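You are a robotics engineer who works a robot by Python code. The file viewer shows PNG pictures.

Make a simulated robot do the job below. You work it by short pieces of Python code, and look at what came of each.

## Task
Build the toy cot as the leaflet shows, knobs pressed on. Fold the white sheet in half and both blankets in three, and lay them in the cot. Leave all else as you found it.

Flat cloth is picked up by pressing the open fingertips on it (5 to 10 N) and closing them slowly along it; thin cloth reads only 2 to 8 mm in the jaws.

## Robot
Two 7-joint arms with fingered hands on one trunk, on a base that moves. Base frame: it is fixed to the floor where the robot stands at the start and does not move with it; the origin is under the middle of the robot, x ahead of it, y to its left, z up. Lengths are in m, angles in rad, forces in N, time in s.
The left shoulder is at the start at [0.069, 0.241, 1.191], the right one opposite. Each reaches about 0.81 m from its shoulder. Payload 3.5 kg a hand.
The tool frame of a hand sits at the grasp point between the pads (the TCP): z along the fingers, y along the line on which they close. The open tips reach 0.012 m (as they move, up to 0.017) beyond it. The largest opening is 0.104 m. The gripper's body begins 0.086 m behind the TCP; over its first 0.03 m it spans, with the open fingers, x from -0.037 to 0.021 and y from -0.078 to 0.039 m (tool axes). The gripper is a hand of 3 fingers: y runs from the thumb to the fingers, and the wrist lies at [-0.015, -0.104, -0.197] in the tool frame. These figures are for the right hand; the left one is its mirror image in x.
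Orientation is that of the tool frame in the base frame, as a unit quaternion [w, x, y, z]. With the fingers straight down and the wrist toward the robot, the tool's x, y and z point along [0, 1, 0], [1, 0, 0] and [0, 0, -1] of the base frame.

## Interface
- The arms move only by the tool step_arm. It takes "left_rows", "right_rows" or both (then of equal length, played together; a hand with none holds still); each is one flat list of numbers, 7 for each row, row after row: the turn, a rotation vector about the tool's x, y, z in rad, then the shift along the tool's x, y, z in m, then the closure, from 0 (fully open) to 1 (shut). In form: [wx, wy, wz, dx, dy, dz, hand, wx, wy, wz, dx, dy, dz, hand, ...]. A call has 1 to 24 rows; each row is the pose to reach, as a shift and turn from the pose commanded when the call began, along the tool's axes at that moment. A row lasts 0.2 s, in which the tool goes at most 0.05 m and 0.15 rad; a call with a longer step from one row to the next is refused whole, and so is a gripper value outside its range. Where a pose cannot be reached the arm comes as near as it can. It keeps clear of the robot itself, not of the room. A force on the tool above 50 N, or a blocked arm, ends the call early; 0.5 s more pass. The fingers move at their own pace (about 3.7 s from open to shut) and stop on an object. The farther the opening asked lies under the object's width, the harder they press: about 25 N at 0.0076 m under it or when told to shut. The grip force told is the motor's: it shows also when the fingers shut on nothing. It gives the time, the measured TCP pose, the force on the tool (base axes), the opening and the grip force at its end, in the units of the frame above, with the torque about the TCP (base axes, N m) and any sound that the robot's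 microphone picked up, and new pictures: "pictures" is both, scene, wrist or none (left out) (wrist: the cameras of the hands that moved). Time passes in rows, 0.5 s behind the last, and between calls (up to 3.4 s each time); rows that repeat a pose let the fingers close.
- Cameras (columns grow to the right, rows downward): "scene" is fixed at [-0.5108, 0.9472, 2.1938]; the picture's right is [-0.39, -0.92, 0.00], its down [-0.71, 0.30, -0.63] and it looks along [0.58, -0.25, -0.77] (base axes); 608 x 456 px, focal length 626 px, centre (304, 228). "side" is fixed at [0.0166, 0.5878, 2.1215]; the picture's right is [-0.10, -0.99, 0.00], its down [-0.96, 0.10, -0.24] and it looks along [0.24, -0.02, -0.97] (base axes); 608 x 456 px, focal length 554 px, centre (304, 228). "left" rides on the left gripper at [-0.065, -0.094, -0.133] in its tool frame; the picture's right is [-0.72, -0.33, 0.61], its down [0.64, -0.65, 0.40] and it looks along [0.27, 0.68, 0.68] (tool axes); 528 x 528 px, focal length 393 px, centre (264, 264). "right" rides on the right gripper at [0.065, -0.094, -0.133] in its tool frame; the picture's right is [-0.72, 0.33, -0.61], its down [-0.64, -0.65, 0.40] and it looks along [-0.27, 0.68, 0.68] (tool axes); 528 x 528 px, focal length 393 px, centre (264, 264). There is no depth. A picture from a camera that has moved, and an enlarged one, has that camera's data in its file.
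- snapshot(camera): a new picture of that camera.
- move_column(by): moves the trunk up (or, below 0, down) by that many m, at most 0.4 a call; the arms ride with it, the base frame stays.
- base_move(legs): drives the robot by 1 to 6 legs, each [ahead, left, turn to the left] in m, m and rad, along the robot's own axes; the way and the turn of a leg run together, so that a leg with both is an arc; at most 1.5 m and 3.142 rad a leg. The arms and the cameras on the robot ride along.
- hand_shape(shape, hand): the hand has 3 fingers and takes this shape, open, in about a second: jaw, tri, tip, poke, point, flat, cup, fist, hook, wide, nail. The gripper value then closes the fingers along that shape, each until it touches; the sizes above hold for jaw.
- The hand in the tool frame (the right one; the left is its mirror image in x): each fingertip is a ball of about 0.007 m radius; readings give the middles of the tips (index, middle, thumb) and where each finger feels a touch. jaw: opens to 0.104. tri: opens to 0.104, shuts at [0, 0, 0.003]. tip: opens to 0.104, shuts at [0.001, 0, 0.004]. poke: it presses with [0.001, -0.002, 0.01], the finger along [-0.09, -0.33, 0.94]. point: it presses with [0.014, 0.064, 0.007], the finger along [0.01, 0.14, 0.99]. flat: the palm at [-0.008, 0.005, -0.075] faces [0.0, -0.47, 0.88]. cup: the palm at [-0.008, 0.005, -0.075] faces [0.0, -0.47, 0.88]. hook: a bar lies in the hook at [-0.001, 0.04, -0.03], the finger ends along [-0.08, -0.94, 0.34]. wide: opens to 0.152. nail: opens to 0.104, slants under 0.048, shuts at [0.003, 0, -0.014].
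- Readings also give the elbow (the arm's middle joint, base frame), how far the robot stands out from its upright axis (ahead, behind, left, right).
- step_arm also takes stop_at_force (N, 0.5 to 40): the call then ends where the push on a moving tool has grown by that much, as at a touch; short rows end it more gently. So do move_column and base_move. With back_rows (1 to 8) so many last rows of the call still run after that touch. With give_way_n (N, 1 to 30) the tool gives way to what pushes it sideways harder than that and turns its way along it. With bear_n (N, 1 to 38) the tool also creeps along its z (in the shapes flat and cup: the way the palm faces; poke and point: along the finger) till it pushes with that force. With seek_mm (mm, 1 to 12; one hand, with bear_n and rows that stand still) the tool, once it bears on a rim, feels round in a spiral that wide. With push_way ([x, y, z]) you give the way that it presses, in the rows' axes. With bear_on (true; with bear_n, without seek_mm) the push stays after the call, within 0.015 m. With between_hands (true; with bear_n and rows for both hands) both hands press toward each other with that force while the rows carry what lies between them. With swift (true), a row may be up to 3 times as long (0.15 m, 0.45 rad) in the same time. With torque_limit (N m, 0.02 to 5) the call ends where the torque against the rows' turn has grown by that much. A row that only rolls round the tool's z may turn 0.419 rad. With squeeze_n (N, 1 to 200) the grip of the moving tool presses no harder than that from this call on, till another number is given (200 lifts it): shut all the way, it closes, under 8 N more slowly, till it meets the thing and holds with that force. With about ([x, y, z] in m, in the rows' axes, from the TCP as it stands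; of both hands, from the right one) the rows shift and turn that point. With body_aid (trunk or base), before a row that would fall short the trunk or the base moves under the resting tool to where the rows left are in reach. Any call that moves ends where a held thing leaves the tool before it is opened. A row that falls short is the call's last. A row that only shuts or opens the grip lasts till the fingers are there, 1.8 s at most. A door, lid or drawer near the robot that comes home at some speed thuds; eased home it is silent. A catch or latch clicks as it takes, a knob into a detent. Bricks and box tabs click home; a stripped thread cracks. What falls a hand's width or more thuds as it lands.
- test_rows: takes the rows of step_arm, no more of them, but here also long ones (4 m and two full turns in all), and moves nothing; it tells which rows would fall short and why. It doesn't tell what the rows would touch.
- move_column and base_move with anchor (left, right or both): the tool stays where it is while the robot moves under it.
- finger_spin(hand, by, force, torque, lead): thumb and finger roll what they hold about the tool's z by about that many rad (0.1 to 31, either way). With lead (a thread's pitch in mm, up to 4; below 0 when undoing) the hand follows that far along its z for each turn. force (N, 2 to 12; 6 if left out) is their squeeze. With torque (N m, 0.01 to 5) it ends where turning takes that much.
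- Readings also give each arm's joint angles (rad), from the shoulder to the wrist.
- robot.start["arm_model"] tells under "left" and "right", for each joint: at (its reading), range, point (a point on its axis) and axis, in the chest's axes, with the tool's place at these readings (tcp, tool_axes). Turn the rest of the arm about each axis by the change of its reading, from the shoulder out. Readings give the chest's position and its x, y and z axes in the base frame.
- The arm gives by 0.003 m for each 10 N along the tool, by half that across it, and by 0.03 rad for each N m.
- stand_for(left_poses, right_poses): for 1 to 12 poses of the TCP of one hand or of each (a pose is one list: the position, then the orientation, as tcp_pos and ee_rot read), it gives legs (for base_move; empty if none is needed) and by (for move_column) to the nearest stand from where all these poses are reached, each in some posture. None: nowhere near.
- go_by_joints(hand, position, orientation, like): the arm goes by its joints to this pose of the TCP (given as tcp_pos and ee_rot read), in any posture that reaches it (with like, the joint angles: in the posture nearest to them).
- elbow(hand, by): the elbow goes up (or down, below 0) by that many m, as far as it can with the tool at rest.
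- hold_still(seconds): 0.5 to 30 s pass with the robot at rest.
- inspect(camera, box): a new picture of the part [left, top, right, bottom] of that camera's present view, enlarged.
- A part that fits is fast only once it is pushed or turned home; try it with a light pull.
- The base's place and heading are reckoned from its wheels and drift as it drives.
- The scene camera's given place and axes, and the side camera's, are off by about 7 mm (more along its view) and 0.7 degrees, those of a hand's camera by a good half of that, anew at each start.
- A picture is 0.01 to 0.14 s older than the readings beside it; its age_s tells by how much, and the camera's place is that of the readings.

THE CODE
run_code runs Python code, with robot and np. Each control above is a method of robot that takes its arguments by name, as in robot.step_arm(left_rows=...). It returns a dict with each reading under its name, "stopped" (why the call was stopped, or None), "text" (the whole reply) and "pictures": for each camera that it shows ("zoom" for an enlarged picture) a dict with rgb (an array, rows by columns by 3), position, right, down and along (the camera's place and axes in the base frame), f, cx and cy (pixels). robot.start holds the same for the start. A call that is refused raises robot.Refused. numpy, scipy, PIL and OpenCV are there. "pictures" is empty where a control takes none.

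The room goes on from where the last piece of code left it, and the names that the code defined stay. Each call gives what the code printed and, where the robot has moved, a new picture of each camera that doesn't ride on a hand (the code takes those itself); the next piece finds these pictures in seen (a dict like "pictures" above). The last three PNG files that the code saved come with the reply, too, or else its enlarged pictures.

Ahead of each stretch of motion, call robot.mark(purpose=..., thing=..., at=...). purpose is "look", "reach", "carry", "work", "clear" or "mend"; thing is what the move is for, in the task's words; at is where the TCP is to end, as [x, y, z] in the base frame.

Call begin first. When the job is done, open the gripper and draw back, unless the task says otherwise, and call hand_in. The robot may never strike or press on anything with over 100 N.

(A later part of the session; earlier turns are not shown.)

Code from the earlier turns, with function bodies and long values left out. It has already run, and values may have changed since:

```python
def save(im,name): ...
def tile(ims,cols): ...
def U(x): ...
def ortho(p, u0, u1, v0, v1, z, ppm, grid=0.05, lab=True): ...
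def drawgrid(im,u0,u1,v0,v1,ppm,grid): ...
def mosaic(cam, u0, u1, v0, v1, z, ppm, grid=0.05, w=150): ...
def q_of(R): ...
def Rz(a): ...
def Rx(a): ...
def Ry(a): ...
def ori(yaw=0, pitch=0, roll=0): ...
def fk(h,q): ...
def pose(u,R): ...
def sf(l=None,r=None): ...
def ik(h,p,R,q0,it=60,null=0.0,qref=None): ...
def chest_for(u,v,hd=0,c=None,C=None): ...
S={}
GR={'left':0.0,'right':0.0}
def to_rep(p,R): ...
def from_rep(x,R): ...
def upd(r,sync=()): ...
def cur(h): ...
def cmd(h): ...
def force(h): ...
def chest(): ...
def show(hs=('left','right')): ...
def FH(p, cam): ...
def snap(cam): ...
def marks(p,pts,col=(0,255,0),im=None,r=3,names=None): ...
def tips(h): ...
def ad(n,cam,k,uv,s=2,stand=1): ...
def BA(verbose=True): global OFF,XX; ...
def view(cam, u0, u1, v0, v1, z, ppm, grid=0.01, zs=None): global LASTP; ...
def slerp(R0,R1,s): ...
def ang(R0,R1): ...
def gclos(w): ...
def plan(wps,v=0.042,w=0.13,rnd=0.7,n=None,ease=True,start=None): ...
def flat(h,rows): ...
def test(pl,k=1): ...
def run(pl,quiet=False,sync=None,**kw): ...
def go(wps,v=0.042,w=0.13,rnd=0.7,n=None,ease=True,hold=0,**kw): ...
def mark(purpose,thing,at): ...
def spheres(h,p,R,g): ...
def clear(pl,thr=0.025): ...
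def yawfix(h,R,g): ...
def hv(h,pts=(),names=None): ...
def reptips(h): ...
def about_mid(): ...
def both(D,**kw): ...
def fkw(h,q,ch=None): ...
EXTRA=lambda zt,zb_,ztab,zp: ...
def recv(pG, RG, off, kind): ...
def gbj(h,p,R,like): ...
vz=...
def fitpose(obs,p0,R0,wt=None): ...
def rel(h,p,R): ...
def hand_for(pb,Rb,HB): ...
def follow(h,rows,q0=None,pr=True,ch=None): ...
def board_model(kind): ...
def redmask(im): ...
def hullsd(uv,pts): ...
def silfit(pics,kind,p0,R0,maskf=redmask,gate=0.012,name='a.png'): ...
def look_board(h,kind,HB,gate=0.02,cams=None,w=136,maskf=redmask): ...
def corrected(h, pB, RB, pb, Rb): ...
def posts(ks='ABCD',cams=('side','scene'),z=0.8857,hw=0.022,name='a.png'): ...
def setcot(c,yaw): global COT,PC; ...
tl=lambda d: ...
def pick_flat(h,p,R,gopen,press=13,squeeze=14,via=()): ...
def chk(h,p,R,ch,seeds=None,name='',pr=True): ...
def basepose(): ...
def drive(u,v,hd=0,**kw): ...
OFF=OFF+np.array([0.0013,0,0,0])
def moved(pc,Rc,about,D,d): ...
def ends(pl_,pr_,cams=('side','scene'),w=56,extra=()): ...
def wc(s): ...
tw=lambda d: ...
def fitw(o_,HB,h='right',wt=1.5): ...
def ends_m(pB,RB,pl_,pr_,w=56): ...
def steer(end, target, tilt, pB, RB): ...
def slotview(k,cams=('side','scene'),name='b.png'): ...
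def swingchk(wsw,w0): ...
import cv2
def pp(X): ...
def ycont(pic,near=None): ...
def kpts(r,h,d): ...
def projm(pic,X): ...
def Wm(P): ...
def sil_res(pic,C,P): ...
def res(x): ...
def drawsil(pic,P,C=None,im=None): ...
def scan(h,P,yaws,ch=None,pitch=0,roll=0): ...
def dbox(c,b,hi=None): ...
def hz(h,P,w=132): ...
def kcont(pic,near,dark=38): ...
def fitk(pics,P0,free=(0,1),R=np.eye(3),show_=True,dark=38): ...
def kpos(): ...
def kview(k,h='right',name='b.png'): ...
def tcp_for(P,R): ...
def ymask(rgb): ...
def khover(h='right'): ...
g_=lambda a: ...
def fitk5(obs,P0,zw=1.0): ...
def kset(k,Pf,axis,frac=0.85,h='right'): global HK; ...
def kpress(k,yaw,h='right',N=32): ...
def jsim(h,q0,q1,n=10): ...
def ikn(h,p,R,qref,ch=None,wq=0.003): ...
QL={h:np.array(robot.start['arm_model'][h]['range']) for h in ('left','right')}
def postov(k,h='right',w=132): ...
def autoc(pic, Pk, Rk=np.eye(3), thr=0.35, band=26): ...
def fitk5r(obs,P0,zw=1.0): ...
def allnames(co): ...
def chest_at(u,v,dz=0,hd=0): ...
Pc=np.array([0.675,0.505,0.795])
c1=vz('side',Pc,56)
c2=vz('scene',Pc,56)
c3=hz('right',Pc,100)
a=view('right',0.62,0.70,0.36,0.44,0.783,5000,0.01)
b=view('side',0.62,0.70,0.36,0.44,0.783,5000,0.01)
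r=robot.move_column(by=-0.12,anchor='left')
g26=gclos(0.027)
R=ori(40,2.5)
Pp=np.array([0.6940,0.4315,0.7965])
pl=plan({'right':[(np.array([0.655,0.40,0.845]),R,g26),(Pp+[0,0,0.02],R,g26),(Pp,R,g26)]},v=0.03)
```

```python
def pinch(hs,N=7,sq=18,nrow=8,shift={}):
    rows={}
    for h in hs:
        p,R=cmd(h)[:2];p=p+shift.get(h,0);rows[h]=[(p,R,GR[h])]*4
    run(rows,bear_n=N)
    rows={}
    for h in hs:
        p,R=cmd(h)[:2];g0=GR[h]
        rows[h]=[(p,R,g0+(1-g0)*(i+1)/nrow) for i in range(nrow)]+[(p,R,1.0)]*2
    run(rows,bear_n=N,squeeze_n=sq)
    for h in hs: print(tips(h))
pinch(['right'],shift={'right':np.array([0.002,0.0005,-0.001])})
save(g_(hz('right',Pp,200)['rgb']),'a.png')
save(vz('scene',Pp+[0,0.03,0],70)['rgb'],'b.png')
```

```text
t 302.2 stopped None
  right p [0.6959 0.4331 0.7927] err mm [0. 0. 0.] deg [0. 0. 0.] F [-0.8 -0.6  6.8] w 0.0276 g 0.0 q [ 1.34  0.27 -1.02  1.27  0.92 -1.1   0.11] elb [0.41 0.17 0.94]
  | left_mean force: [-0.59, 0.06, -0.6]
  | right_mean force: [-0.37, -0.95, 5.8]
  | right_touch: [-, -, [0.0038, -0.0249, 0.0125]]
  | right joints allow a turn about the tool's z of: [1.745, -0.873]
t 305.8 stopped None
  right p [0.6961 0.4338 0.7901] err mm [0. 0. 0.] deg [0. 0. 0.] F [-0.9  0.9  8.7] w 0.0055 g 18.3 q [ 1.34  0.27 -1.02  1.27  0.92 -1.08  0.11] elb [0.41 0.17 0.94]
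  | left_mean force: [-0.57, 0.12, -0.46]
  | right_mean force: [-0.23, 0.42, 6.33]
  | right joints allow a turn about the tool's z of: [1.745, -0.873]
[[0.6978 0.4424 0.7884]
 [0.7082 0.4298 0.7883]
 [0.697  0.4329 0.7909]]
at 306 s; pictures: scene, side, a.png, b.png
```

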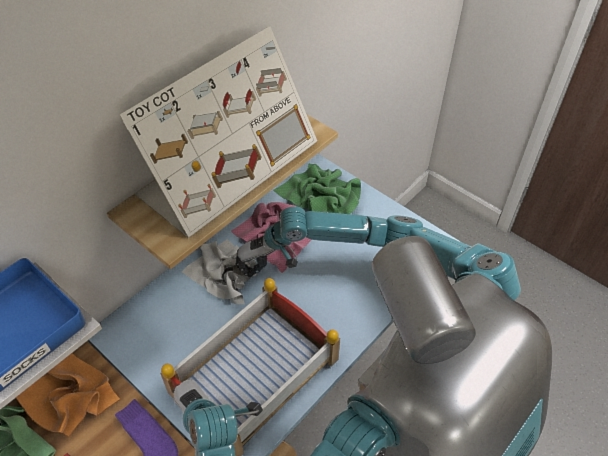

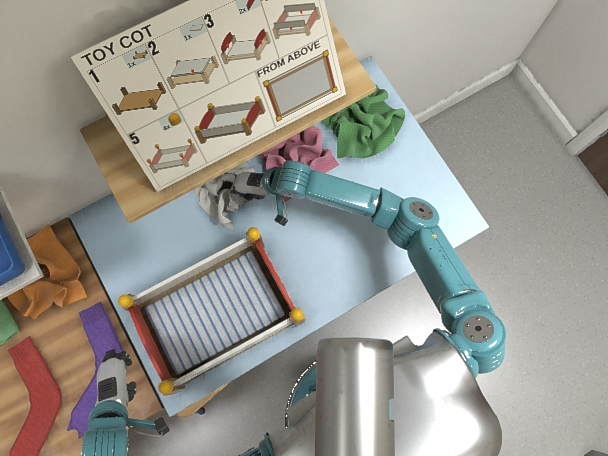

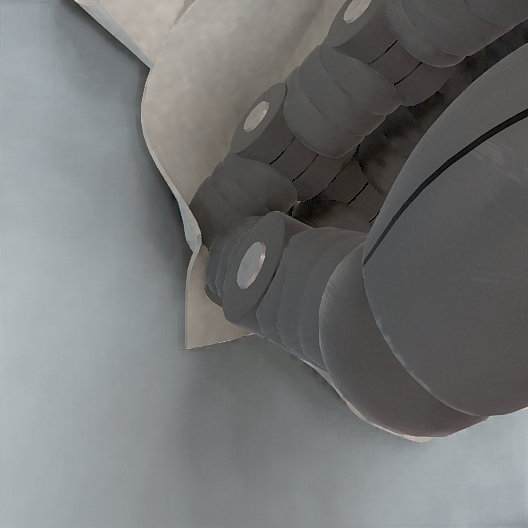

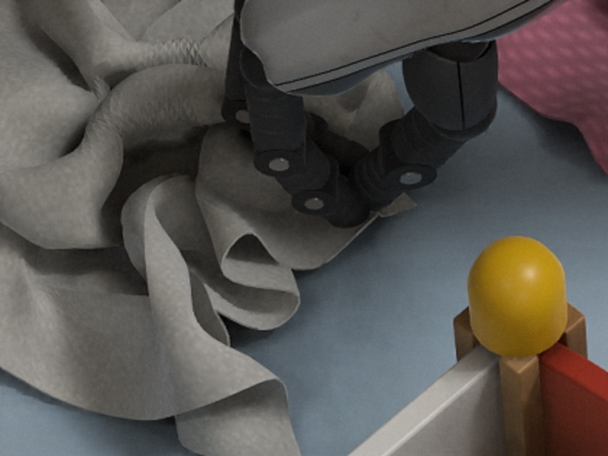

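```python
p,R=cmd('right')[:2]
pl=plan({'right':[(p+[-0.002,-0.001,0.025],R,1.0),(np.array([0.655,0.415,0.87]),R,1.0),(np.array([0.595,0.375,0.925]),R,1.0)]},v=0.03)
t=test(pl);clear(pl,0.02)
if t.startswith('every'):
    mark('carry','white sheet',[0.43,0.14,0.80])
    run(pl);upd(S,('right',))
    save(g_(hv('right')),'a.png') if False else save(hv('right'),'a.png')
    save(vz('scene',np.array([0.68,0.44,0.83]),160)['rgb'],'b.png')
    save(vz('side',np.array([0.68,0.44,0.83]),160)['rgb'],'c.png')
```

```text
test: every row is in reach
right fingertips at the last pose, as now bent (base frame): [[0.374, 0.604, 0.919], [0.389, 0.598, 0.919], [0.377, 0.596, 0.922]]
rows 8 close: {('right', 'table'): (0.0084, 'tip', 0)}
t 308.5 stopped None
  right p [0.5953 0.3766 0.9209] err mm [ 0.3  1.6 -4.1] deg [-0.3  0.4 -0.1] F [-0.   0.4 -0.2] w 0.0012 g 17.8 q [ 1.4   0.56 -0.86  1.89  1.06 -1.48  0.38] elb [0.39 0.08 0.97]
  | right joints allow a turn about the tool's z of: [2.967, -2.269]
at 309 s; pictures: scene, side, a.png, b.png, c.png
```

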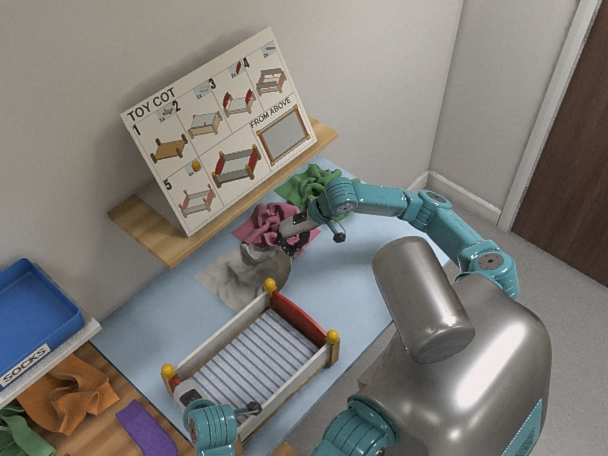

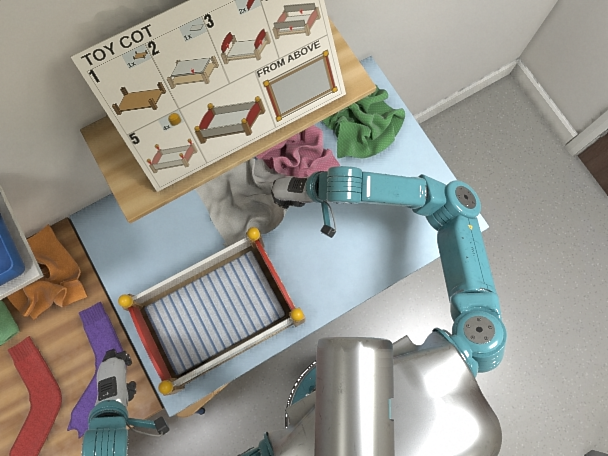

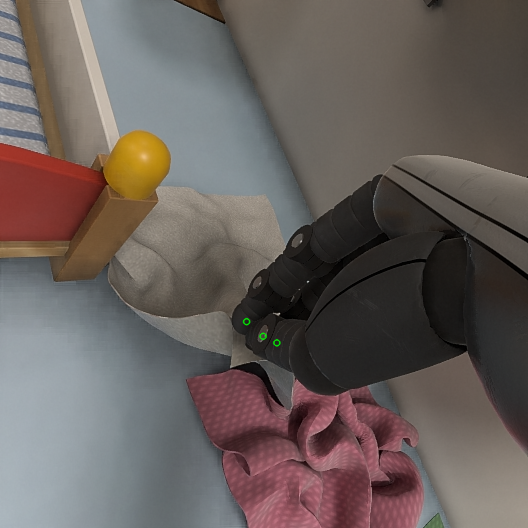

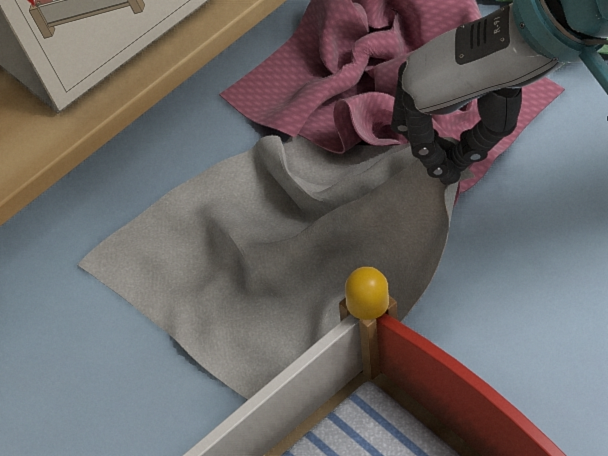

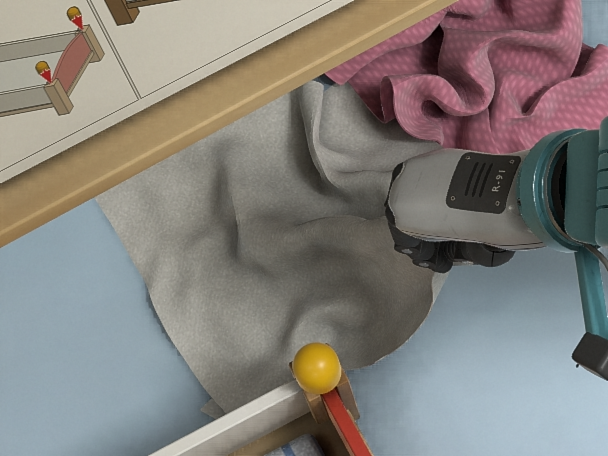

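```python
a=mosaic('side',0.52,0.90,0.28,0.64,0.783,1700,grid=0.05,w=120)
b=mosaic('scene',0.52,0.90,0.28,0.64,0.783,1700,grid=0.05,w=120)
save(tile([a,b],2),'a.png')
save(g_(hz('right',cur('right')[0]-[0,0,0.02],200)['rgb']),'b.png')
```

```text
at 309 s; pictures: a.png, b.png
```

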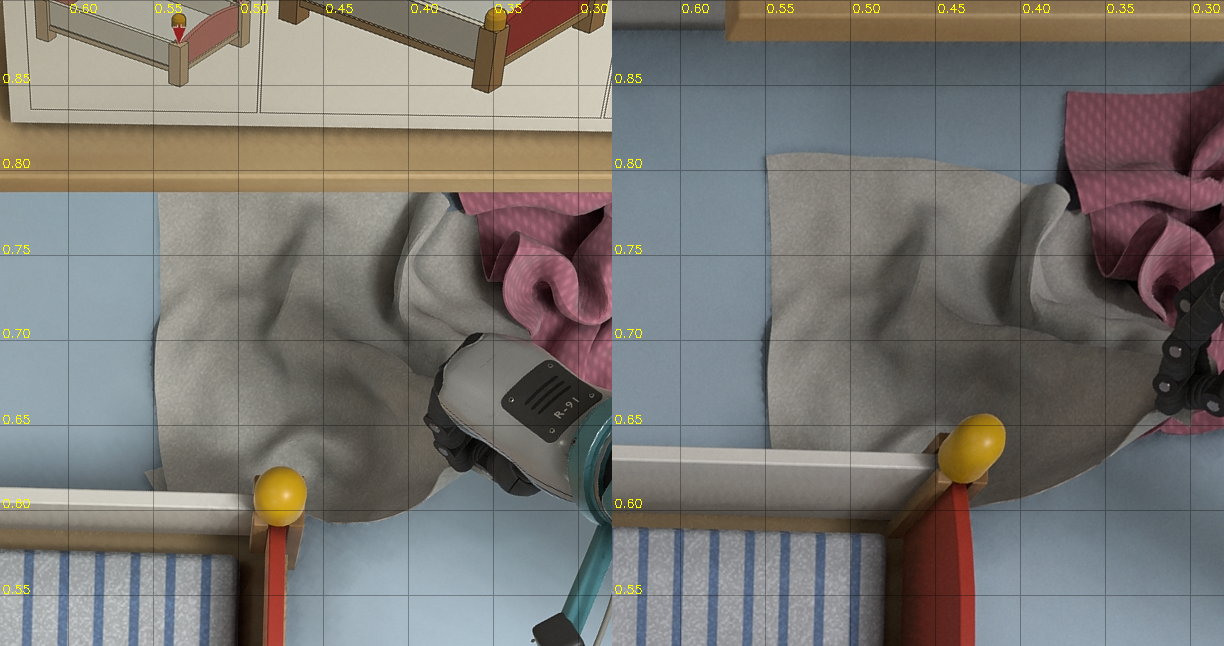

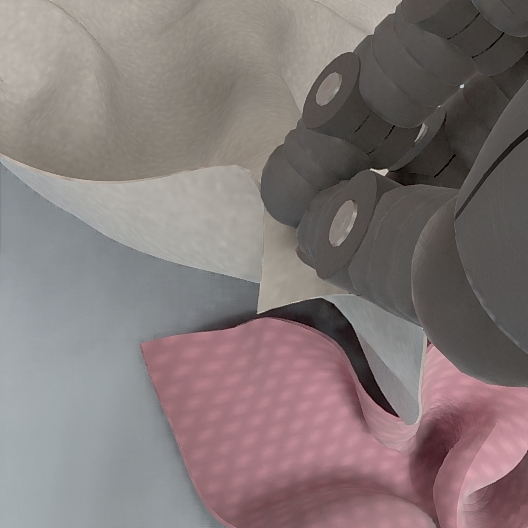

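```python
p,R=cmd('right')[:2]
pl=plan({'right':[(np.array([0.575,0.345,1.02]),ori(40,8),1.0),(np.array([0.52,0.28,1.03]),ori(40,8),1.0),(np.array([0.47,0.22,0.96]),ori(40,5),1.0)]},v=0.025)
t=test(pl);clear(pl,0.03)
if t.startswith('every'):
    run(pl)
    save(vz('scene',np.array([0.58,0.35,0.85]),180)['rgb'],'b.png')
    save(vz('side',np.array([0.58,0.35,0.85]),200)['rgb'],'c.png')
```

```text
test: every row is in reach
right fingertips at the last pose, as now bent (base frame): [[0.32, 0.409, 0.957], [0.338, 0.403, 0.957], [0.327, 0.403, 0.961]]
rows 14 close: {}
t 311.7 stopped None
  right p [0.4695 0.2199 0.9593] err mm [-0.5 -0.1 -0.7] deg [-0.2 -0.2 -0.2] F [-0.2  0.8  0.5] w 0.0012 g 18.1 q [ 1.02  1.28 -0.34  2.37  1.53 -1.32  0.28] elb [ 0.23 -0.06  1.02]
  | right joints allow a turn about the tool's z of: [0.349, -3.491]
at 312 s; pictures: scene, side, b.png, c.png
```

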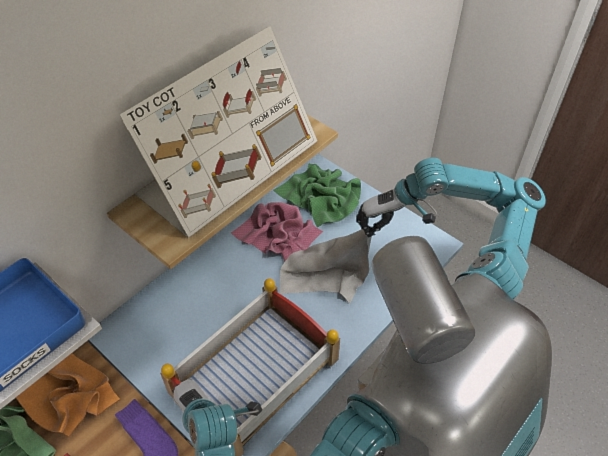

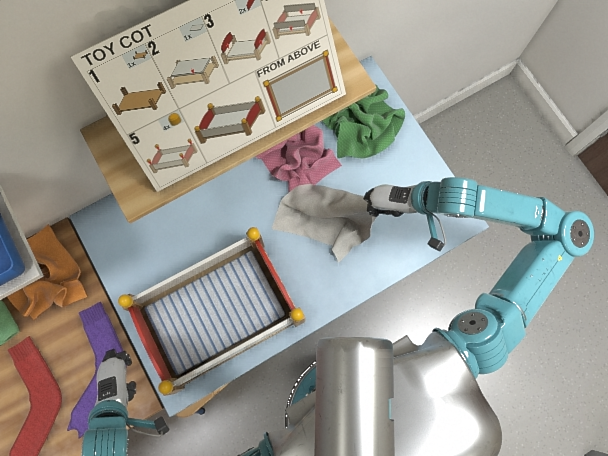

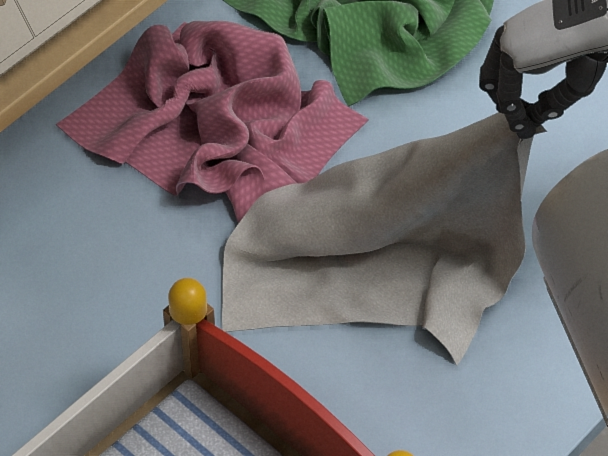

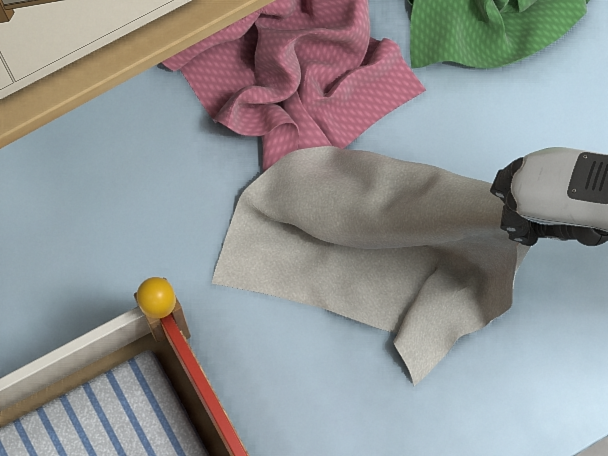

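```python
a=view('side',0.42,0.54,0.26,0.40,0.783,4200,0.01)
b=view('scene',0.42,0.54,0.26,0.40,0.783,4200,0.01)
save(tile([a,b],2),'a.png')
```

```text
at 312 s; pictures: a.png
```

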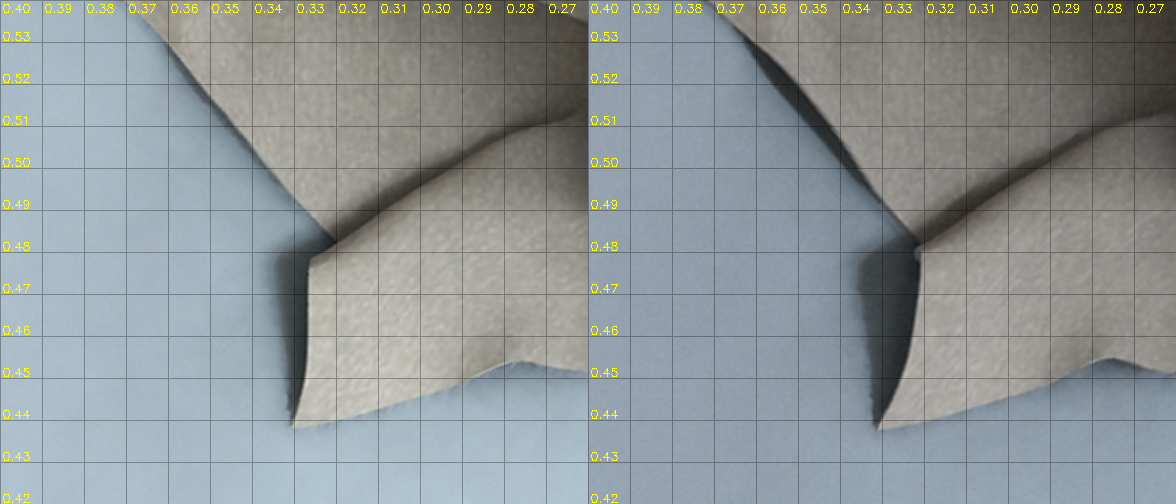

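```python
def shifted(dz=0,dv=0,du=0):
    c,C=chest();return (c+[du,dv,dz],C)
def track(h,rows,q0,ch=None,step=1,pr=True):
    q=np.array(q0,float);out=[]
    for i,(p,R,g) in enumerate(rows):
        q,e=ikn(h,p,R,q,ch,wq=0.004);J=fkw(h,q,ch)[2]
        m=np.minimum(q-QL[h][:,0],QL[h][:,1]-q)
        out.append(q)
        if pr and (i%step==0 or i==len(rows)-1 or e>0.002): print(i,np.round(p,3),'e',round(e,4),np.round(q,2),'elb',np.round(J[3],2),'m',round(m.min(),2),int(m.argmin())+1)
    return q
ch=shifted(0.2)
qL=track('left',[(cur('left')[0],cur('left')[1],0)],S['left_joint angles'],shifted(0.1),pr=False)
qL=track('left',[(cur('left')[0],cur('left')[1],0)],qL,ch)
RLp=ori(-65,2.5)
plL=plan({'left':[(np.array([0.46,0.60,0.975]),ori(-35,3),g26),(np.array([0.455,0.40,0.94]),ori(-58,2.5),g26),(np.array([0.45,0.32,0.85]),RLp,g26),(np.array([0.45,0.31,0.795]),RLp,g26)]})
track('left',plL['left'],qL,ch,2)
clear(plL,0.03)
qR=track('right',[(cur('right')[0],cur('right')[1],0)],S['right_joint angles'],shifted(0.1),pr=False)
qR=track('right',[(cur('right')[0],cur('right')[1],0),(np.array([0.475,0.125,0.87]),ori(40,2.5),0)],qR,ch)
```

```text
0 [0.431 0.839 0.981] e 0.0001 [-0.24  0.71  0.55  2.4   0.91 -1.28  0.06] elb [0.06 0.91 1.07] m 0.11 4
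0 [0.433 0.826 0.981] e 0.0 [-0.22  0.72  0.51  2.43  0.89 -1.29  0.08] elb [0.06 0.91 1.06] m 0.09 4
2 [0.442 0.75  0.979] e 0.0003 [-0.02  0.73  0.2   2.49  0.77 -1.37  0.17] elb [0.11 0.91 1.05] m 0.02 4
3 [0.447 0.71  0.978] e 0.0021 [ 0.11  0.7   0.03  2.49  0.72 -1.43  0.18] elb [0.14 0.9  1.04] m 0.02 4
4 [0.452 0.67  0.977] e 0.0004 [ 0.23  0.63 -0.14  2.49  0.64 -1.49  0.19] elb [0.16 0.88 1.02] m 0.02 4
6 [0.459 0.591 0.972] e 0.0 [ 0.42  0.47 -0.42  2.42  0.52 -1.58  0.17] elb [0.21 0.83 1.  ] m 0.09 4
8 [0.458 0.512 0.96 ] e 0.0 [ 0.53  0.31 -0.63  2.29  0.44 -1.57  0.12] elb [0.24 0.78 0.99] m 0.22 4
10 [0.456 0.434 0.945] e 0.0 [ 0.61  0.15 -0.79  2.1   0.4  -1.52  0.05] elb [0.26 0.73 0.99] m 0.41 4
12 [0.453 0.37  0.905] e 0.0 [ 0.63  0.03 -0.9   1.86  0.37 -1.36 -0.03] elb [0.27 0.69 0.99] m 0.43 2
14 [0.45  0.323 0.842] e 0.0 [ 0.62 -0.06 -0.98  1.56  0.35 -1.13 -0.12] elb [0.26 0.66 1.  ] m 0.34 2
16 [0.45  0.31  0.795] e 0.0 [ 0.61 -0.1  -1.    1.36  0.35 -0.96 -0.16] elb [0.26 0.65 1.  ] m 0.3 2
rows 17 close: {('left', 'table'): (0.0041, 'tip', 16)}
0 [0.47  0.22  0.959] e 0.0001 [ 0.48  1.3  -0.6   2.31  0.96 -0.77  0.25] elb [ 0.19 -0.06  1.18] m 0.2 4
1 [0.475 0.125 0.87 ] e 0.0004 [ 0.36  1.35 -0.67  1.94  1.33 -0.47 -0.29] elb [ 0.17 -0.07  1.19] m 0.57 4
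at 312 s; pictures: none, as the robot has not moved
```

```python
mark('reach','white sheet',[0.452,0.307,0.793])
r=robot.move_column(by=0.2,anchor='both');upd(r,('left','right'));show()
pl=plan({'left':[(np.array([0.49,0.68,0.975]),ori(-28,3),g26),(np.array([0.475,0.42,0.95]),ori(-55,2.5),g26),(np.array([0.45,0.335,0.86]),RLp,g26)],
         'right':[(np.array([0.475,0.125,0.875]),ori(40,2.5),1.0)]},v=0.042)
t=test(pl);clear(pl,0.03)
```

```text
t 315.1 stopped None
  left p [0.4315 0.8389 0.9791] err mm [0. 0. 0.] deg [0. 0. 0.] F [-0.2 -0.  -0.2] w 0.0295 g 0.1 q [-0.16  0.85  0.3   2.22  0.87 -1.23  0.15] elb [0.06 0.94 1.08]
  right p [0.4696 0.2201 0.9582] err mm [0. 0. 0.] deg [0. 0. 0.] F [-0.2 -0.   0. ] w 0.0012 g 17.9 q [ 0.53  1.12 -0.69  2.08  1.07 -0.87  0.08] elb [ 0.16 -0.04  1.15]
Traceback (most recent call last):
  File "code192", line 3, in <module>
    pl=plan({'left':[(np.array([0.49,0.68,0.975]),ori(-28,3),g26),(np.array([0.475,0.42,0.95]),ori(-55,2.5),g26),(np.array([0.45,0.335,0.86]),RLp,g26)],
IndexError: list index out of range
at 315 s; pictures: scene, side
```

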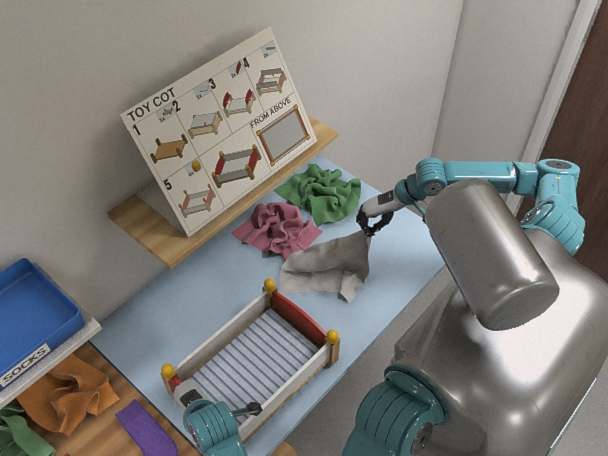

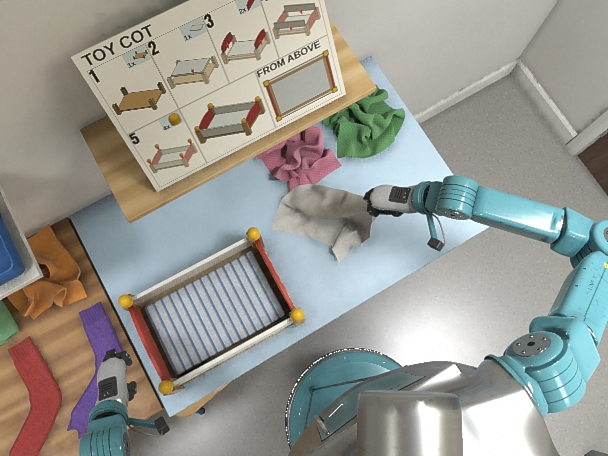

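```python
pl=plan({'left':[(np.array([0.49,0.68,0.975]),ori(-28,3),g26),(np.array([0.475,0.42,0.95]),ori(-55,2.5),g26),(np.array([0.45,0.345,0.86]),RLp,g26)],
         'right':[(np.array([0.472,0.18,0.925]),ori(40,4),1.0),(np.array([0.474,0.135,0.88]),ori(40,2.5),1.0),(np.array([0.475,0.12,0.865]),ori(40,2.5),1.0)]},v=0.042)
t=test(pl);clear(pl,0.03)
if t.startswith('every'):
    run(pl)
    save(hv('left'),'b.png')
    a=view('left',0.40,0.54,0.24,0.38,0.783,4200,0.01)
    b=view('side',0.40,0.54,0.24,0.38,0.783,4200,0.01)
    save(tile([a,b],2),'a.png')
```

```text
test: every row is in reach
left fingertips at the last pose, as now bent (base frame): [[0.269, 0.49, 0.858], [0.28, 0.503, 0.858], [0.239, 0.524, 0.858]]
right fingertips at the last pose, as now bent (base frame): [[0.367, 0.322, 0.863], [0.385, 0.314, 0.864], [0.374, 0.315, 0.867]]
rows 15 close: {}
t 319.2 stopped None
  left p [0.4499 0.3456 0.8618] err mm [-0.1  0.6  1.8] deg [-0.1  0.1  0.1] F [-0.2  0.5 -0.6] w 0.0278 g 0.1 q [ 0.66  0.01 -1.    1.44  0.59 -1.06 -0.14] elb [0.26 0.68 1.03]
  right p [0.4751 0.1199 0.8659] err mm [ 0.1 -0.1  0.9] deg [-0.2 -0.2 -0.1] F [-0.5  0.7  0.5] w 0.0012 g 17.6 q [ 0.41  1.16 -0.73  1.7   1.42 -0.64 -0.47] elb [ 0.15 -0.04  1.15]
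  | left joints allow a turn about the tool's z of: [1.222, -0.698]
  | right joints allow a turn about the tool's z of: [2.269, -2.618]
at 319 s; pictures: scene, side, b.png, a.png
```

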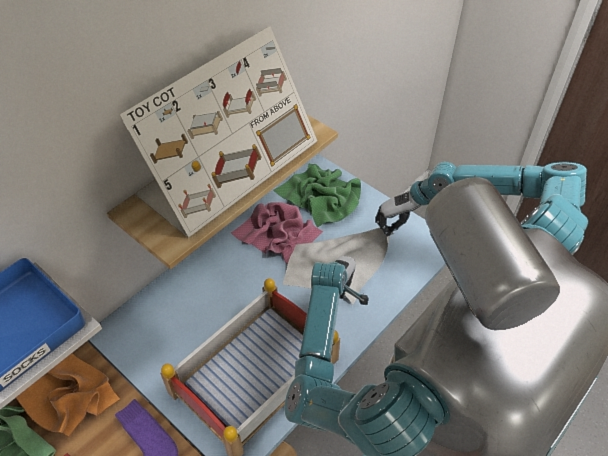

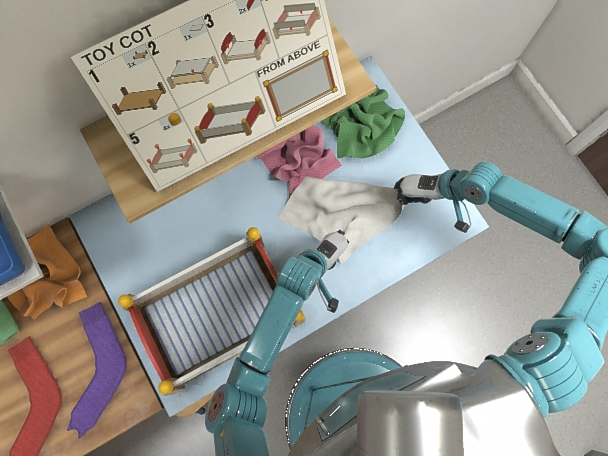

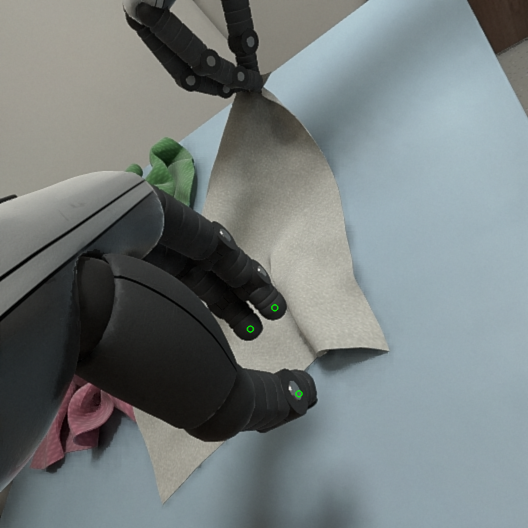

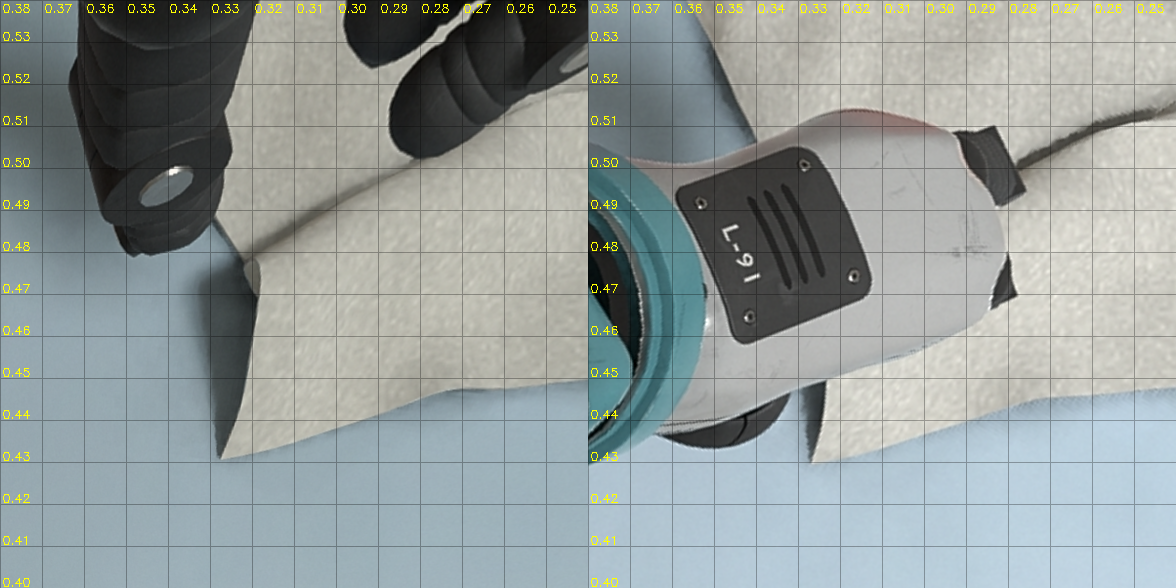

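```python
RLp=ori(-48,2.5);g25=gclos(0.025)
th=np.array([0.4385,0.3200]);Pp=np.r_[th+0.0205*np.array([np.cos(np.radians(-48)),np.sin(np.radians(-48))]),0.7945]
print(Pp)
pl=plan({'left':[(Pp+[0,0.003,0.025],RLp,g25),(Pp,RLp,g25)]},v=0.025)
t=test(pl);clear(pl,0.02)
if t.startswith('every'):
    run(pl);print(tips('left'))
    save(g_(hz('left',Pp,200)['rgb']),'a.png')
```

```text
[0.4522 0.3048 0.7945]
test: every row is in reach
left fingertips at the last pose, as now bent (base frame): [[0.291, 0.46, 0.793], [0.299, 0.475, 0.793], [0.255, 0.482, 0.792]]
rows 5 close: {('left', 'table'): (0.0037, 'tip', 4)}
t 320.7 stopped None
  left p [0.4524 0.3058 0.7958] err mm [0.2 1.1 1.3] deg [-0.2 -0.2 -0.1] F [-0.2 -0.1 -0.4] w 0.0266 g 0.0 q [ 0.69 -0.12 -1.22  1.14  0.29 -0.83  0.38] elb [0.25 0.64 1.03]
  | left joints allow a turn about the tool's z of: [0.873, -0.175]
[[0.4608 0.287  0.7923]
 [0.4741 0.2984 0.7926]
 [0.438  0.3214 0.7921]]
at 321 s; pictures: scene, side, a.png
```

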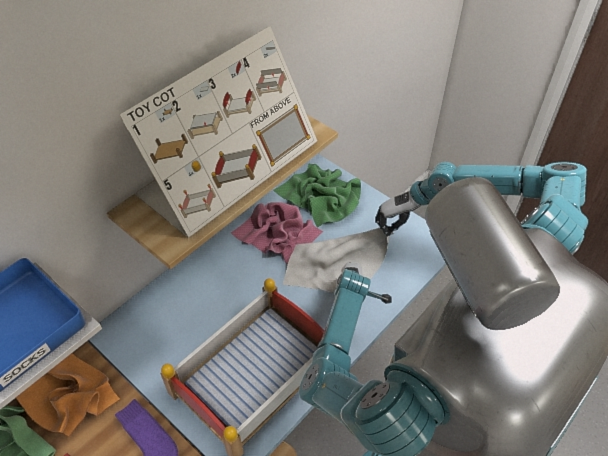

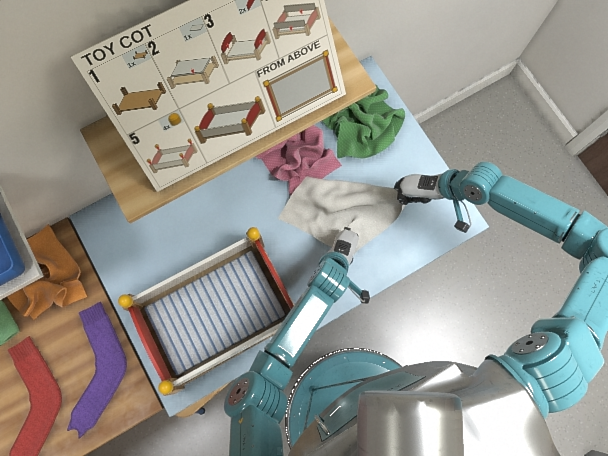

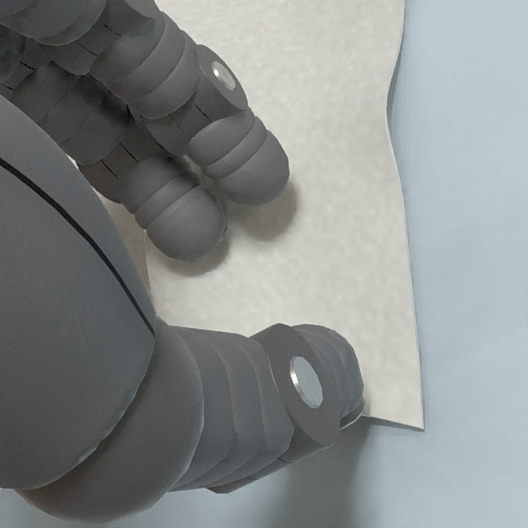

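```python
def viewm(cam,u0,u1,v0,v1,z,ppm,pts=(),grid=0.01):
    im=np.array(view(cam,u0,u1,v0,v1,z,ppm,grid))
    for q in pts: cv2.circle(im,(int((v1-q[1])*ppm),int((u1-q[0])*ppm)),4,(255,0,255),1)
    return im
save(viewm('left',0.41,0.50,0.26,0.35,0.783,7000,tips('left')),'a.png')
```

```text
at 321 s; pictures: a.png
```

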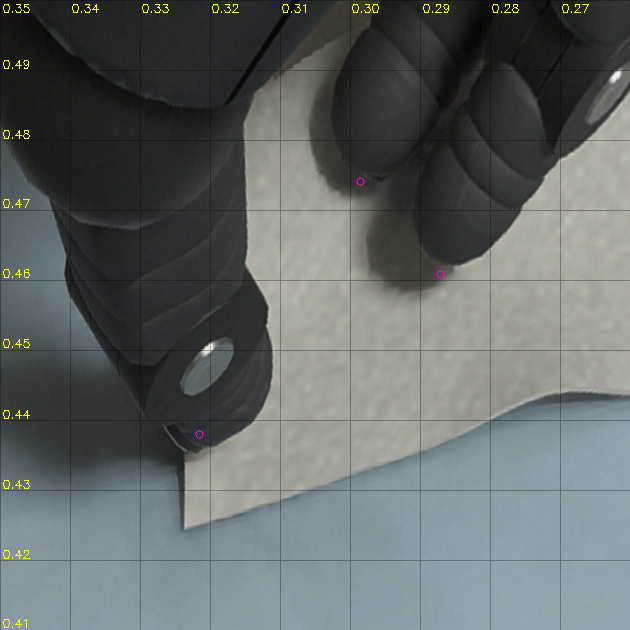

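```python
p,R=cmd('left')[:2]
go({'left':[(p+[-0.005,-0.0042,0.0],R,g25)]},n=1,quiet=True)
pinch(['left'])
save(g_(hz('left',Pp,200)['rgb']),'a.png')
```

```text
t 322.8 stopped None
  left p [0.4474 0.3004 0.7909] err mm [0. 0. 0.] deg [0. 0. 0.] F [-0.7  0.4  3.8] w 0.0238 g 3.5 q [ 0.7  -0.13 -1.25  1.12  0.29 -0.82  0.41] elb [0.26 0.64 1.04]
  | left_mean force: [-0.85, 0.4, 4.49]
  | right_mean force: [-0.33, 0.5, 0.0]
  | left joints allow a turn about the tool's z of: [0.873, -0.175]
t 325.8 stopped None
  left p [0.4485 0.2991 0.7896] err mm [0. 0. 0.] deg [0. 0. 0.] F [0.1 0.7 8.2] w 0.004 g 18.3 q [ 0.69 -0.14 -1.25  1.1   0.28 -0.8   0.41] elb [0.26 0.64 1.04]
  | left_mean force: [-0.67, 0.3, 6.39]
  | right_mean force: [-0.39, 0.51, -0.12]
  | left joints allow a turn about the tool's z of: [0.873, -0.175]
[[0.4462 0.2901 0.7884]
 [0.4592 0.3034 0.7882]
 [0.4494 0.3007 0.7902]]
at 326 s; pictures: scene, side, a.png
```

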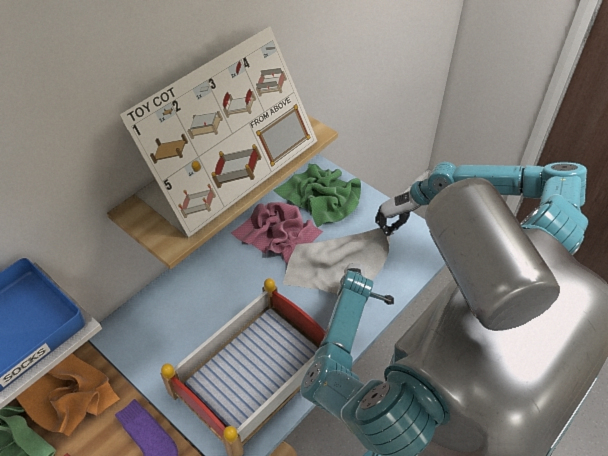

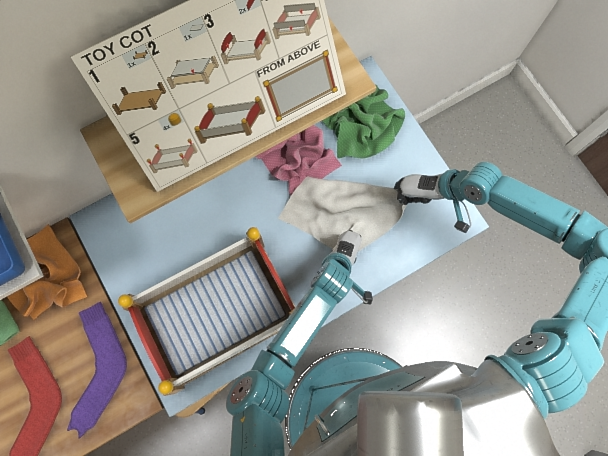

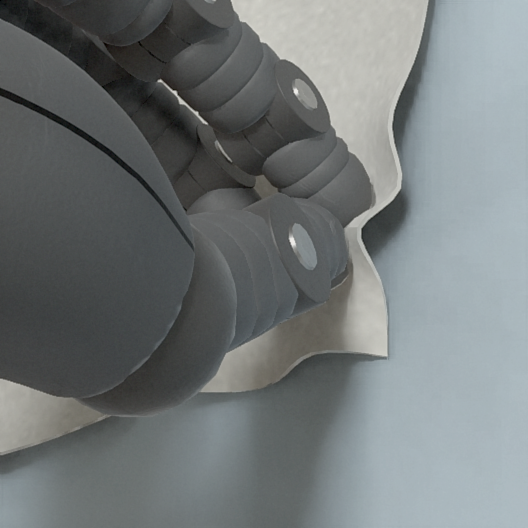

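```python
def two(u,v,z,sep,yl=-60,yr=55,pitch=0,g=1.0,dzl=0,skew=0):
    return {'left':(np.array([u-skew,v+sep/2,z+dzl]),ori(yl,pitch),g),'right':(np.array([u+skew,v-sep/2,z]),ori(yr,pitch),g)}
def seq(L): return {h:[w_[h] for w_ in L] for h in ('left','right')}
pl0,Rl0=cmd('left')[:2];pr0,Rr0=cmd('right')[:2]
L=[{'left':(pl0+[0.004,0.0,0.04],Rl0,1.0),'right':(pr0+[0,0.003,0.012],Rr0,1.0)},
   two(0.49,0.25,0.97,0.185,-54,48,8),two(0.50,0.33,1.12,0.19,-58,55,15)]
pl=plan(seq(L),v=0.03)
t=test(pl);clear(pl,0.03)
track('left',pl['left'],S['left_joint angles'],None,4);track('right',pl['right'],S['right_joint angles'],None,4)
```

```text
test: every row is in reach
left fingertips at the last pose, as now bent (base frame): [[0.27, 0.592, 1.116], [0.279, 0.607, 1.116], [0.269, 0.602, 1.117]]
right fingertips at the last pose, as now bent (base frame): [[0.34, 0.434, 1.12], [0.359, 0.432, 1.12], [0.348, 0.429, 1.123]]
rows 14 close: {('left', 'table'): (0.0086, 'tip', 0)}
0 [0.45  0.299 0.799] e 0.0 [ 0.7  -0.13 -1.25  1.14  0.29 -0.83  0.41] elb [0.26 0.64 1.04] m 0.27 2
4 [0.473 0.323 0.907] e 0.0 [ 0.83  0.01 -1.17  1.48  0.46 -1.06  0.34] elb [0.29 0.68 1.06] m 0.41 2
8 [0.493 0.366 1.012] e 0.0 [ 0.96  0.15 -1.04  1.73  0.68 -1.2   0.27] elb [0.32 0.73 1.09] m 0.55 2
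12 [0.499 0.42  1.112] e 0.0 [ 1.07  0.29 -0.86  1.9   0.92 -1.3   0.21] elb [0.33 0.77 1.13] m 0.61 4
13 [0.5   0.425 1.12 ] e 0.0 [ 1.08  0.3  -0.85  1.91  0.94 -1.31  0.21] elb [0.34 0.78 1.13] m 0.61 4
0 [0.475 0.121 0.868] e 0.0 [ 0.42  1.16 -0.72  1.7   1.43 -0.65 -0.47] elb [ 0.15 -0.04  1.15] m 0.82 4
4 [0.483 0.142 0.928] e 0.0 [ 0.48  1.21 -0.68  1.8   1.51 -0.73 -0.48] elb [ 0.15 -0.05  1.17] m 0.71 4
8 [0.493 0.179 1.012] e 0.0 [ 0.62  1.21 -0.62  1.91  1.6  -0.87 -0.46] elb [ 0.16 -0.05  1.18] m 0.61 4
12 [0.499 0.231 1.112] e 0.0 [ 0.86  1.12 -0.58  1.98  1.63 -1.06 -0.32] elb [ 0.2  -0.04  1.19] m 0.54 4
13 [0.5   0.235 1.12 ] e 0.0 [ 0.88  1.11 -0.58  1.98  1.63 -1.07 -0.31] elb [ 0.2  -0.04  1.19] m 0.54 4
at 326 s; pictures: scene, side
```

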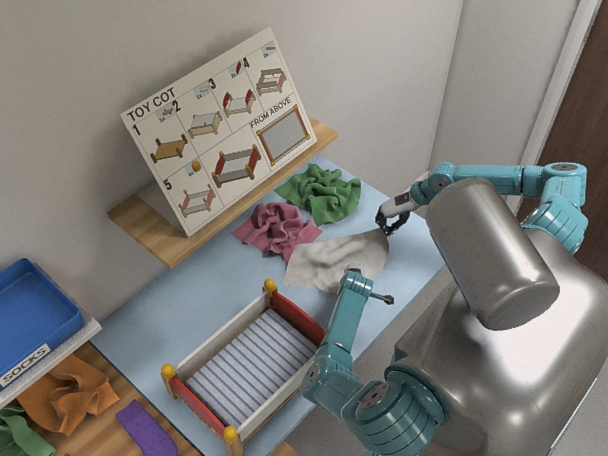

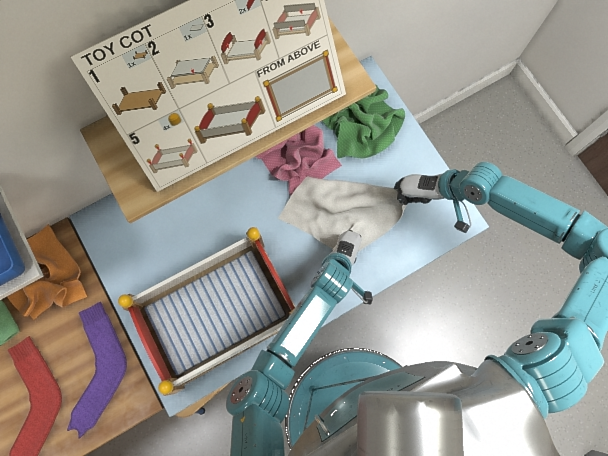

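```python
mark('carry','white sheet',[0.50,0.425,1.12])
run(pl);upd(S,('left','right'))
save(vz('scene',np.array([0.5,0.33,0.98]),200)['rgb'],'a.png')
save(tile([np.array(hv('left')),np.array(hv('right'))],2),'b.png')
```

```text
t 329.1 stopped None
  left p [0.5005 0.4234 1.1166] err mm [ 0.5 -1.6 -3.4] deg [0.8 0.2 0.3] F [-0.3  0.1 -1.9] w 0.0026 g 18.0 q [ 1.29  0.43 -1.12  1.9   1.04 -1.11  0.36] elb [0.35 0.81 1.18]
  right p [0.4995 0.2342 1.1213] err mm [-0.5 -0.8  1.3] deg [0.1 0.2 0.1] F [-0.7  0.3 -0.2] w 0.0011 g 18.2 q [ 0.87  1.1  -0.56  1.98  1.63 -1.09 -0.3 ] elb [ 0.2  -0.04  1.18]
  | left joints allow a turn about the tool's z of: [2.967, -2.793]
  | right joints allow a turn about the tool's z of: [2.793, -2.967]
at 329 s; pictures: scene, side, a.png, b.png
```

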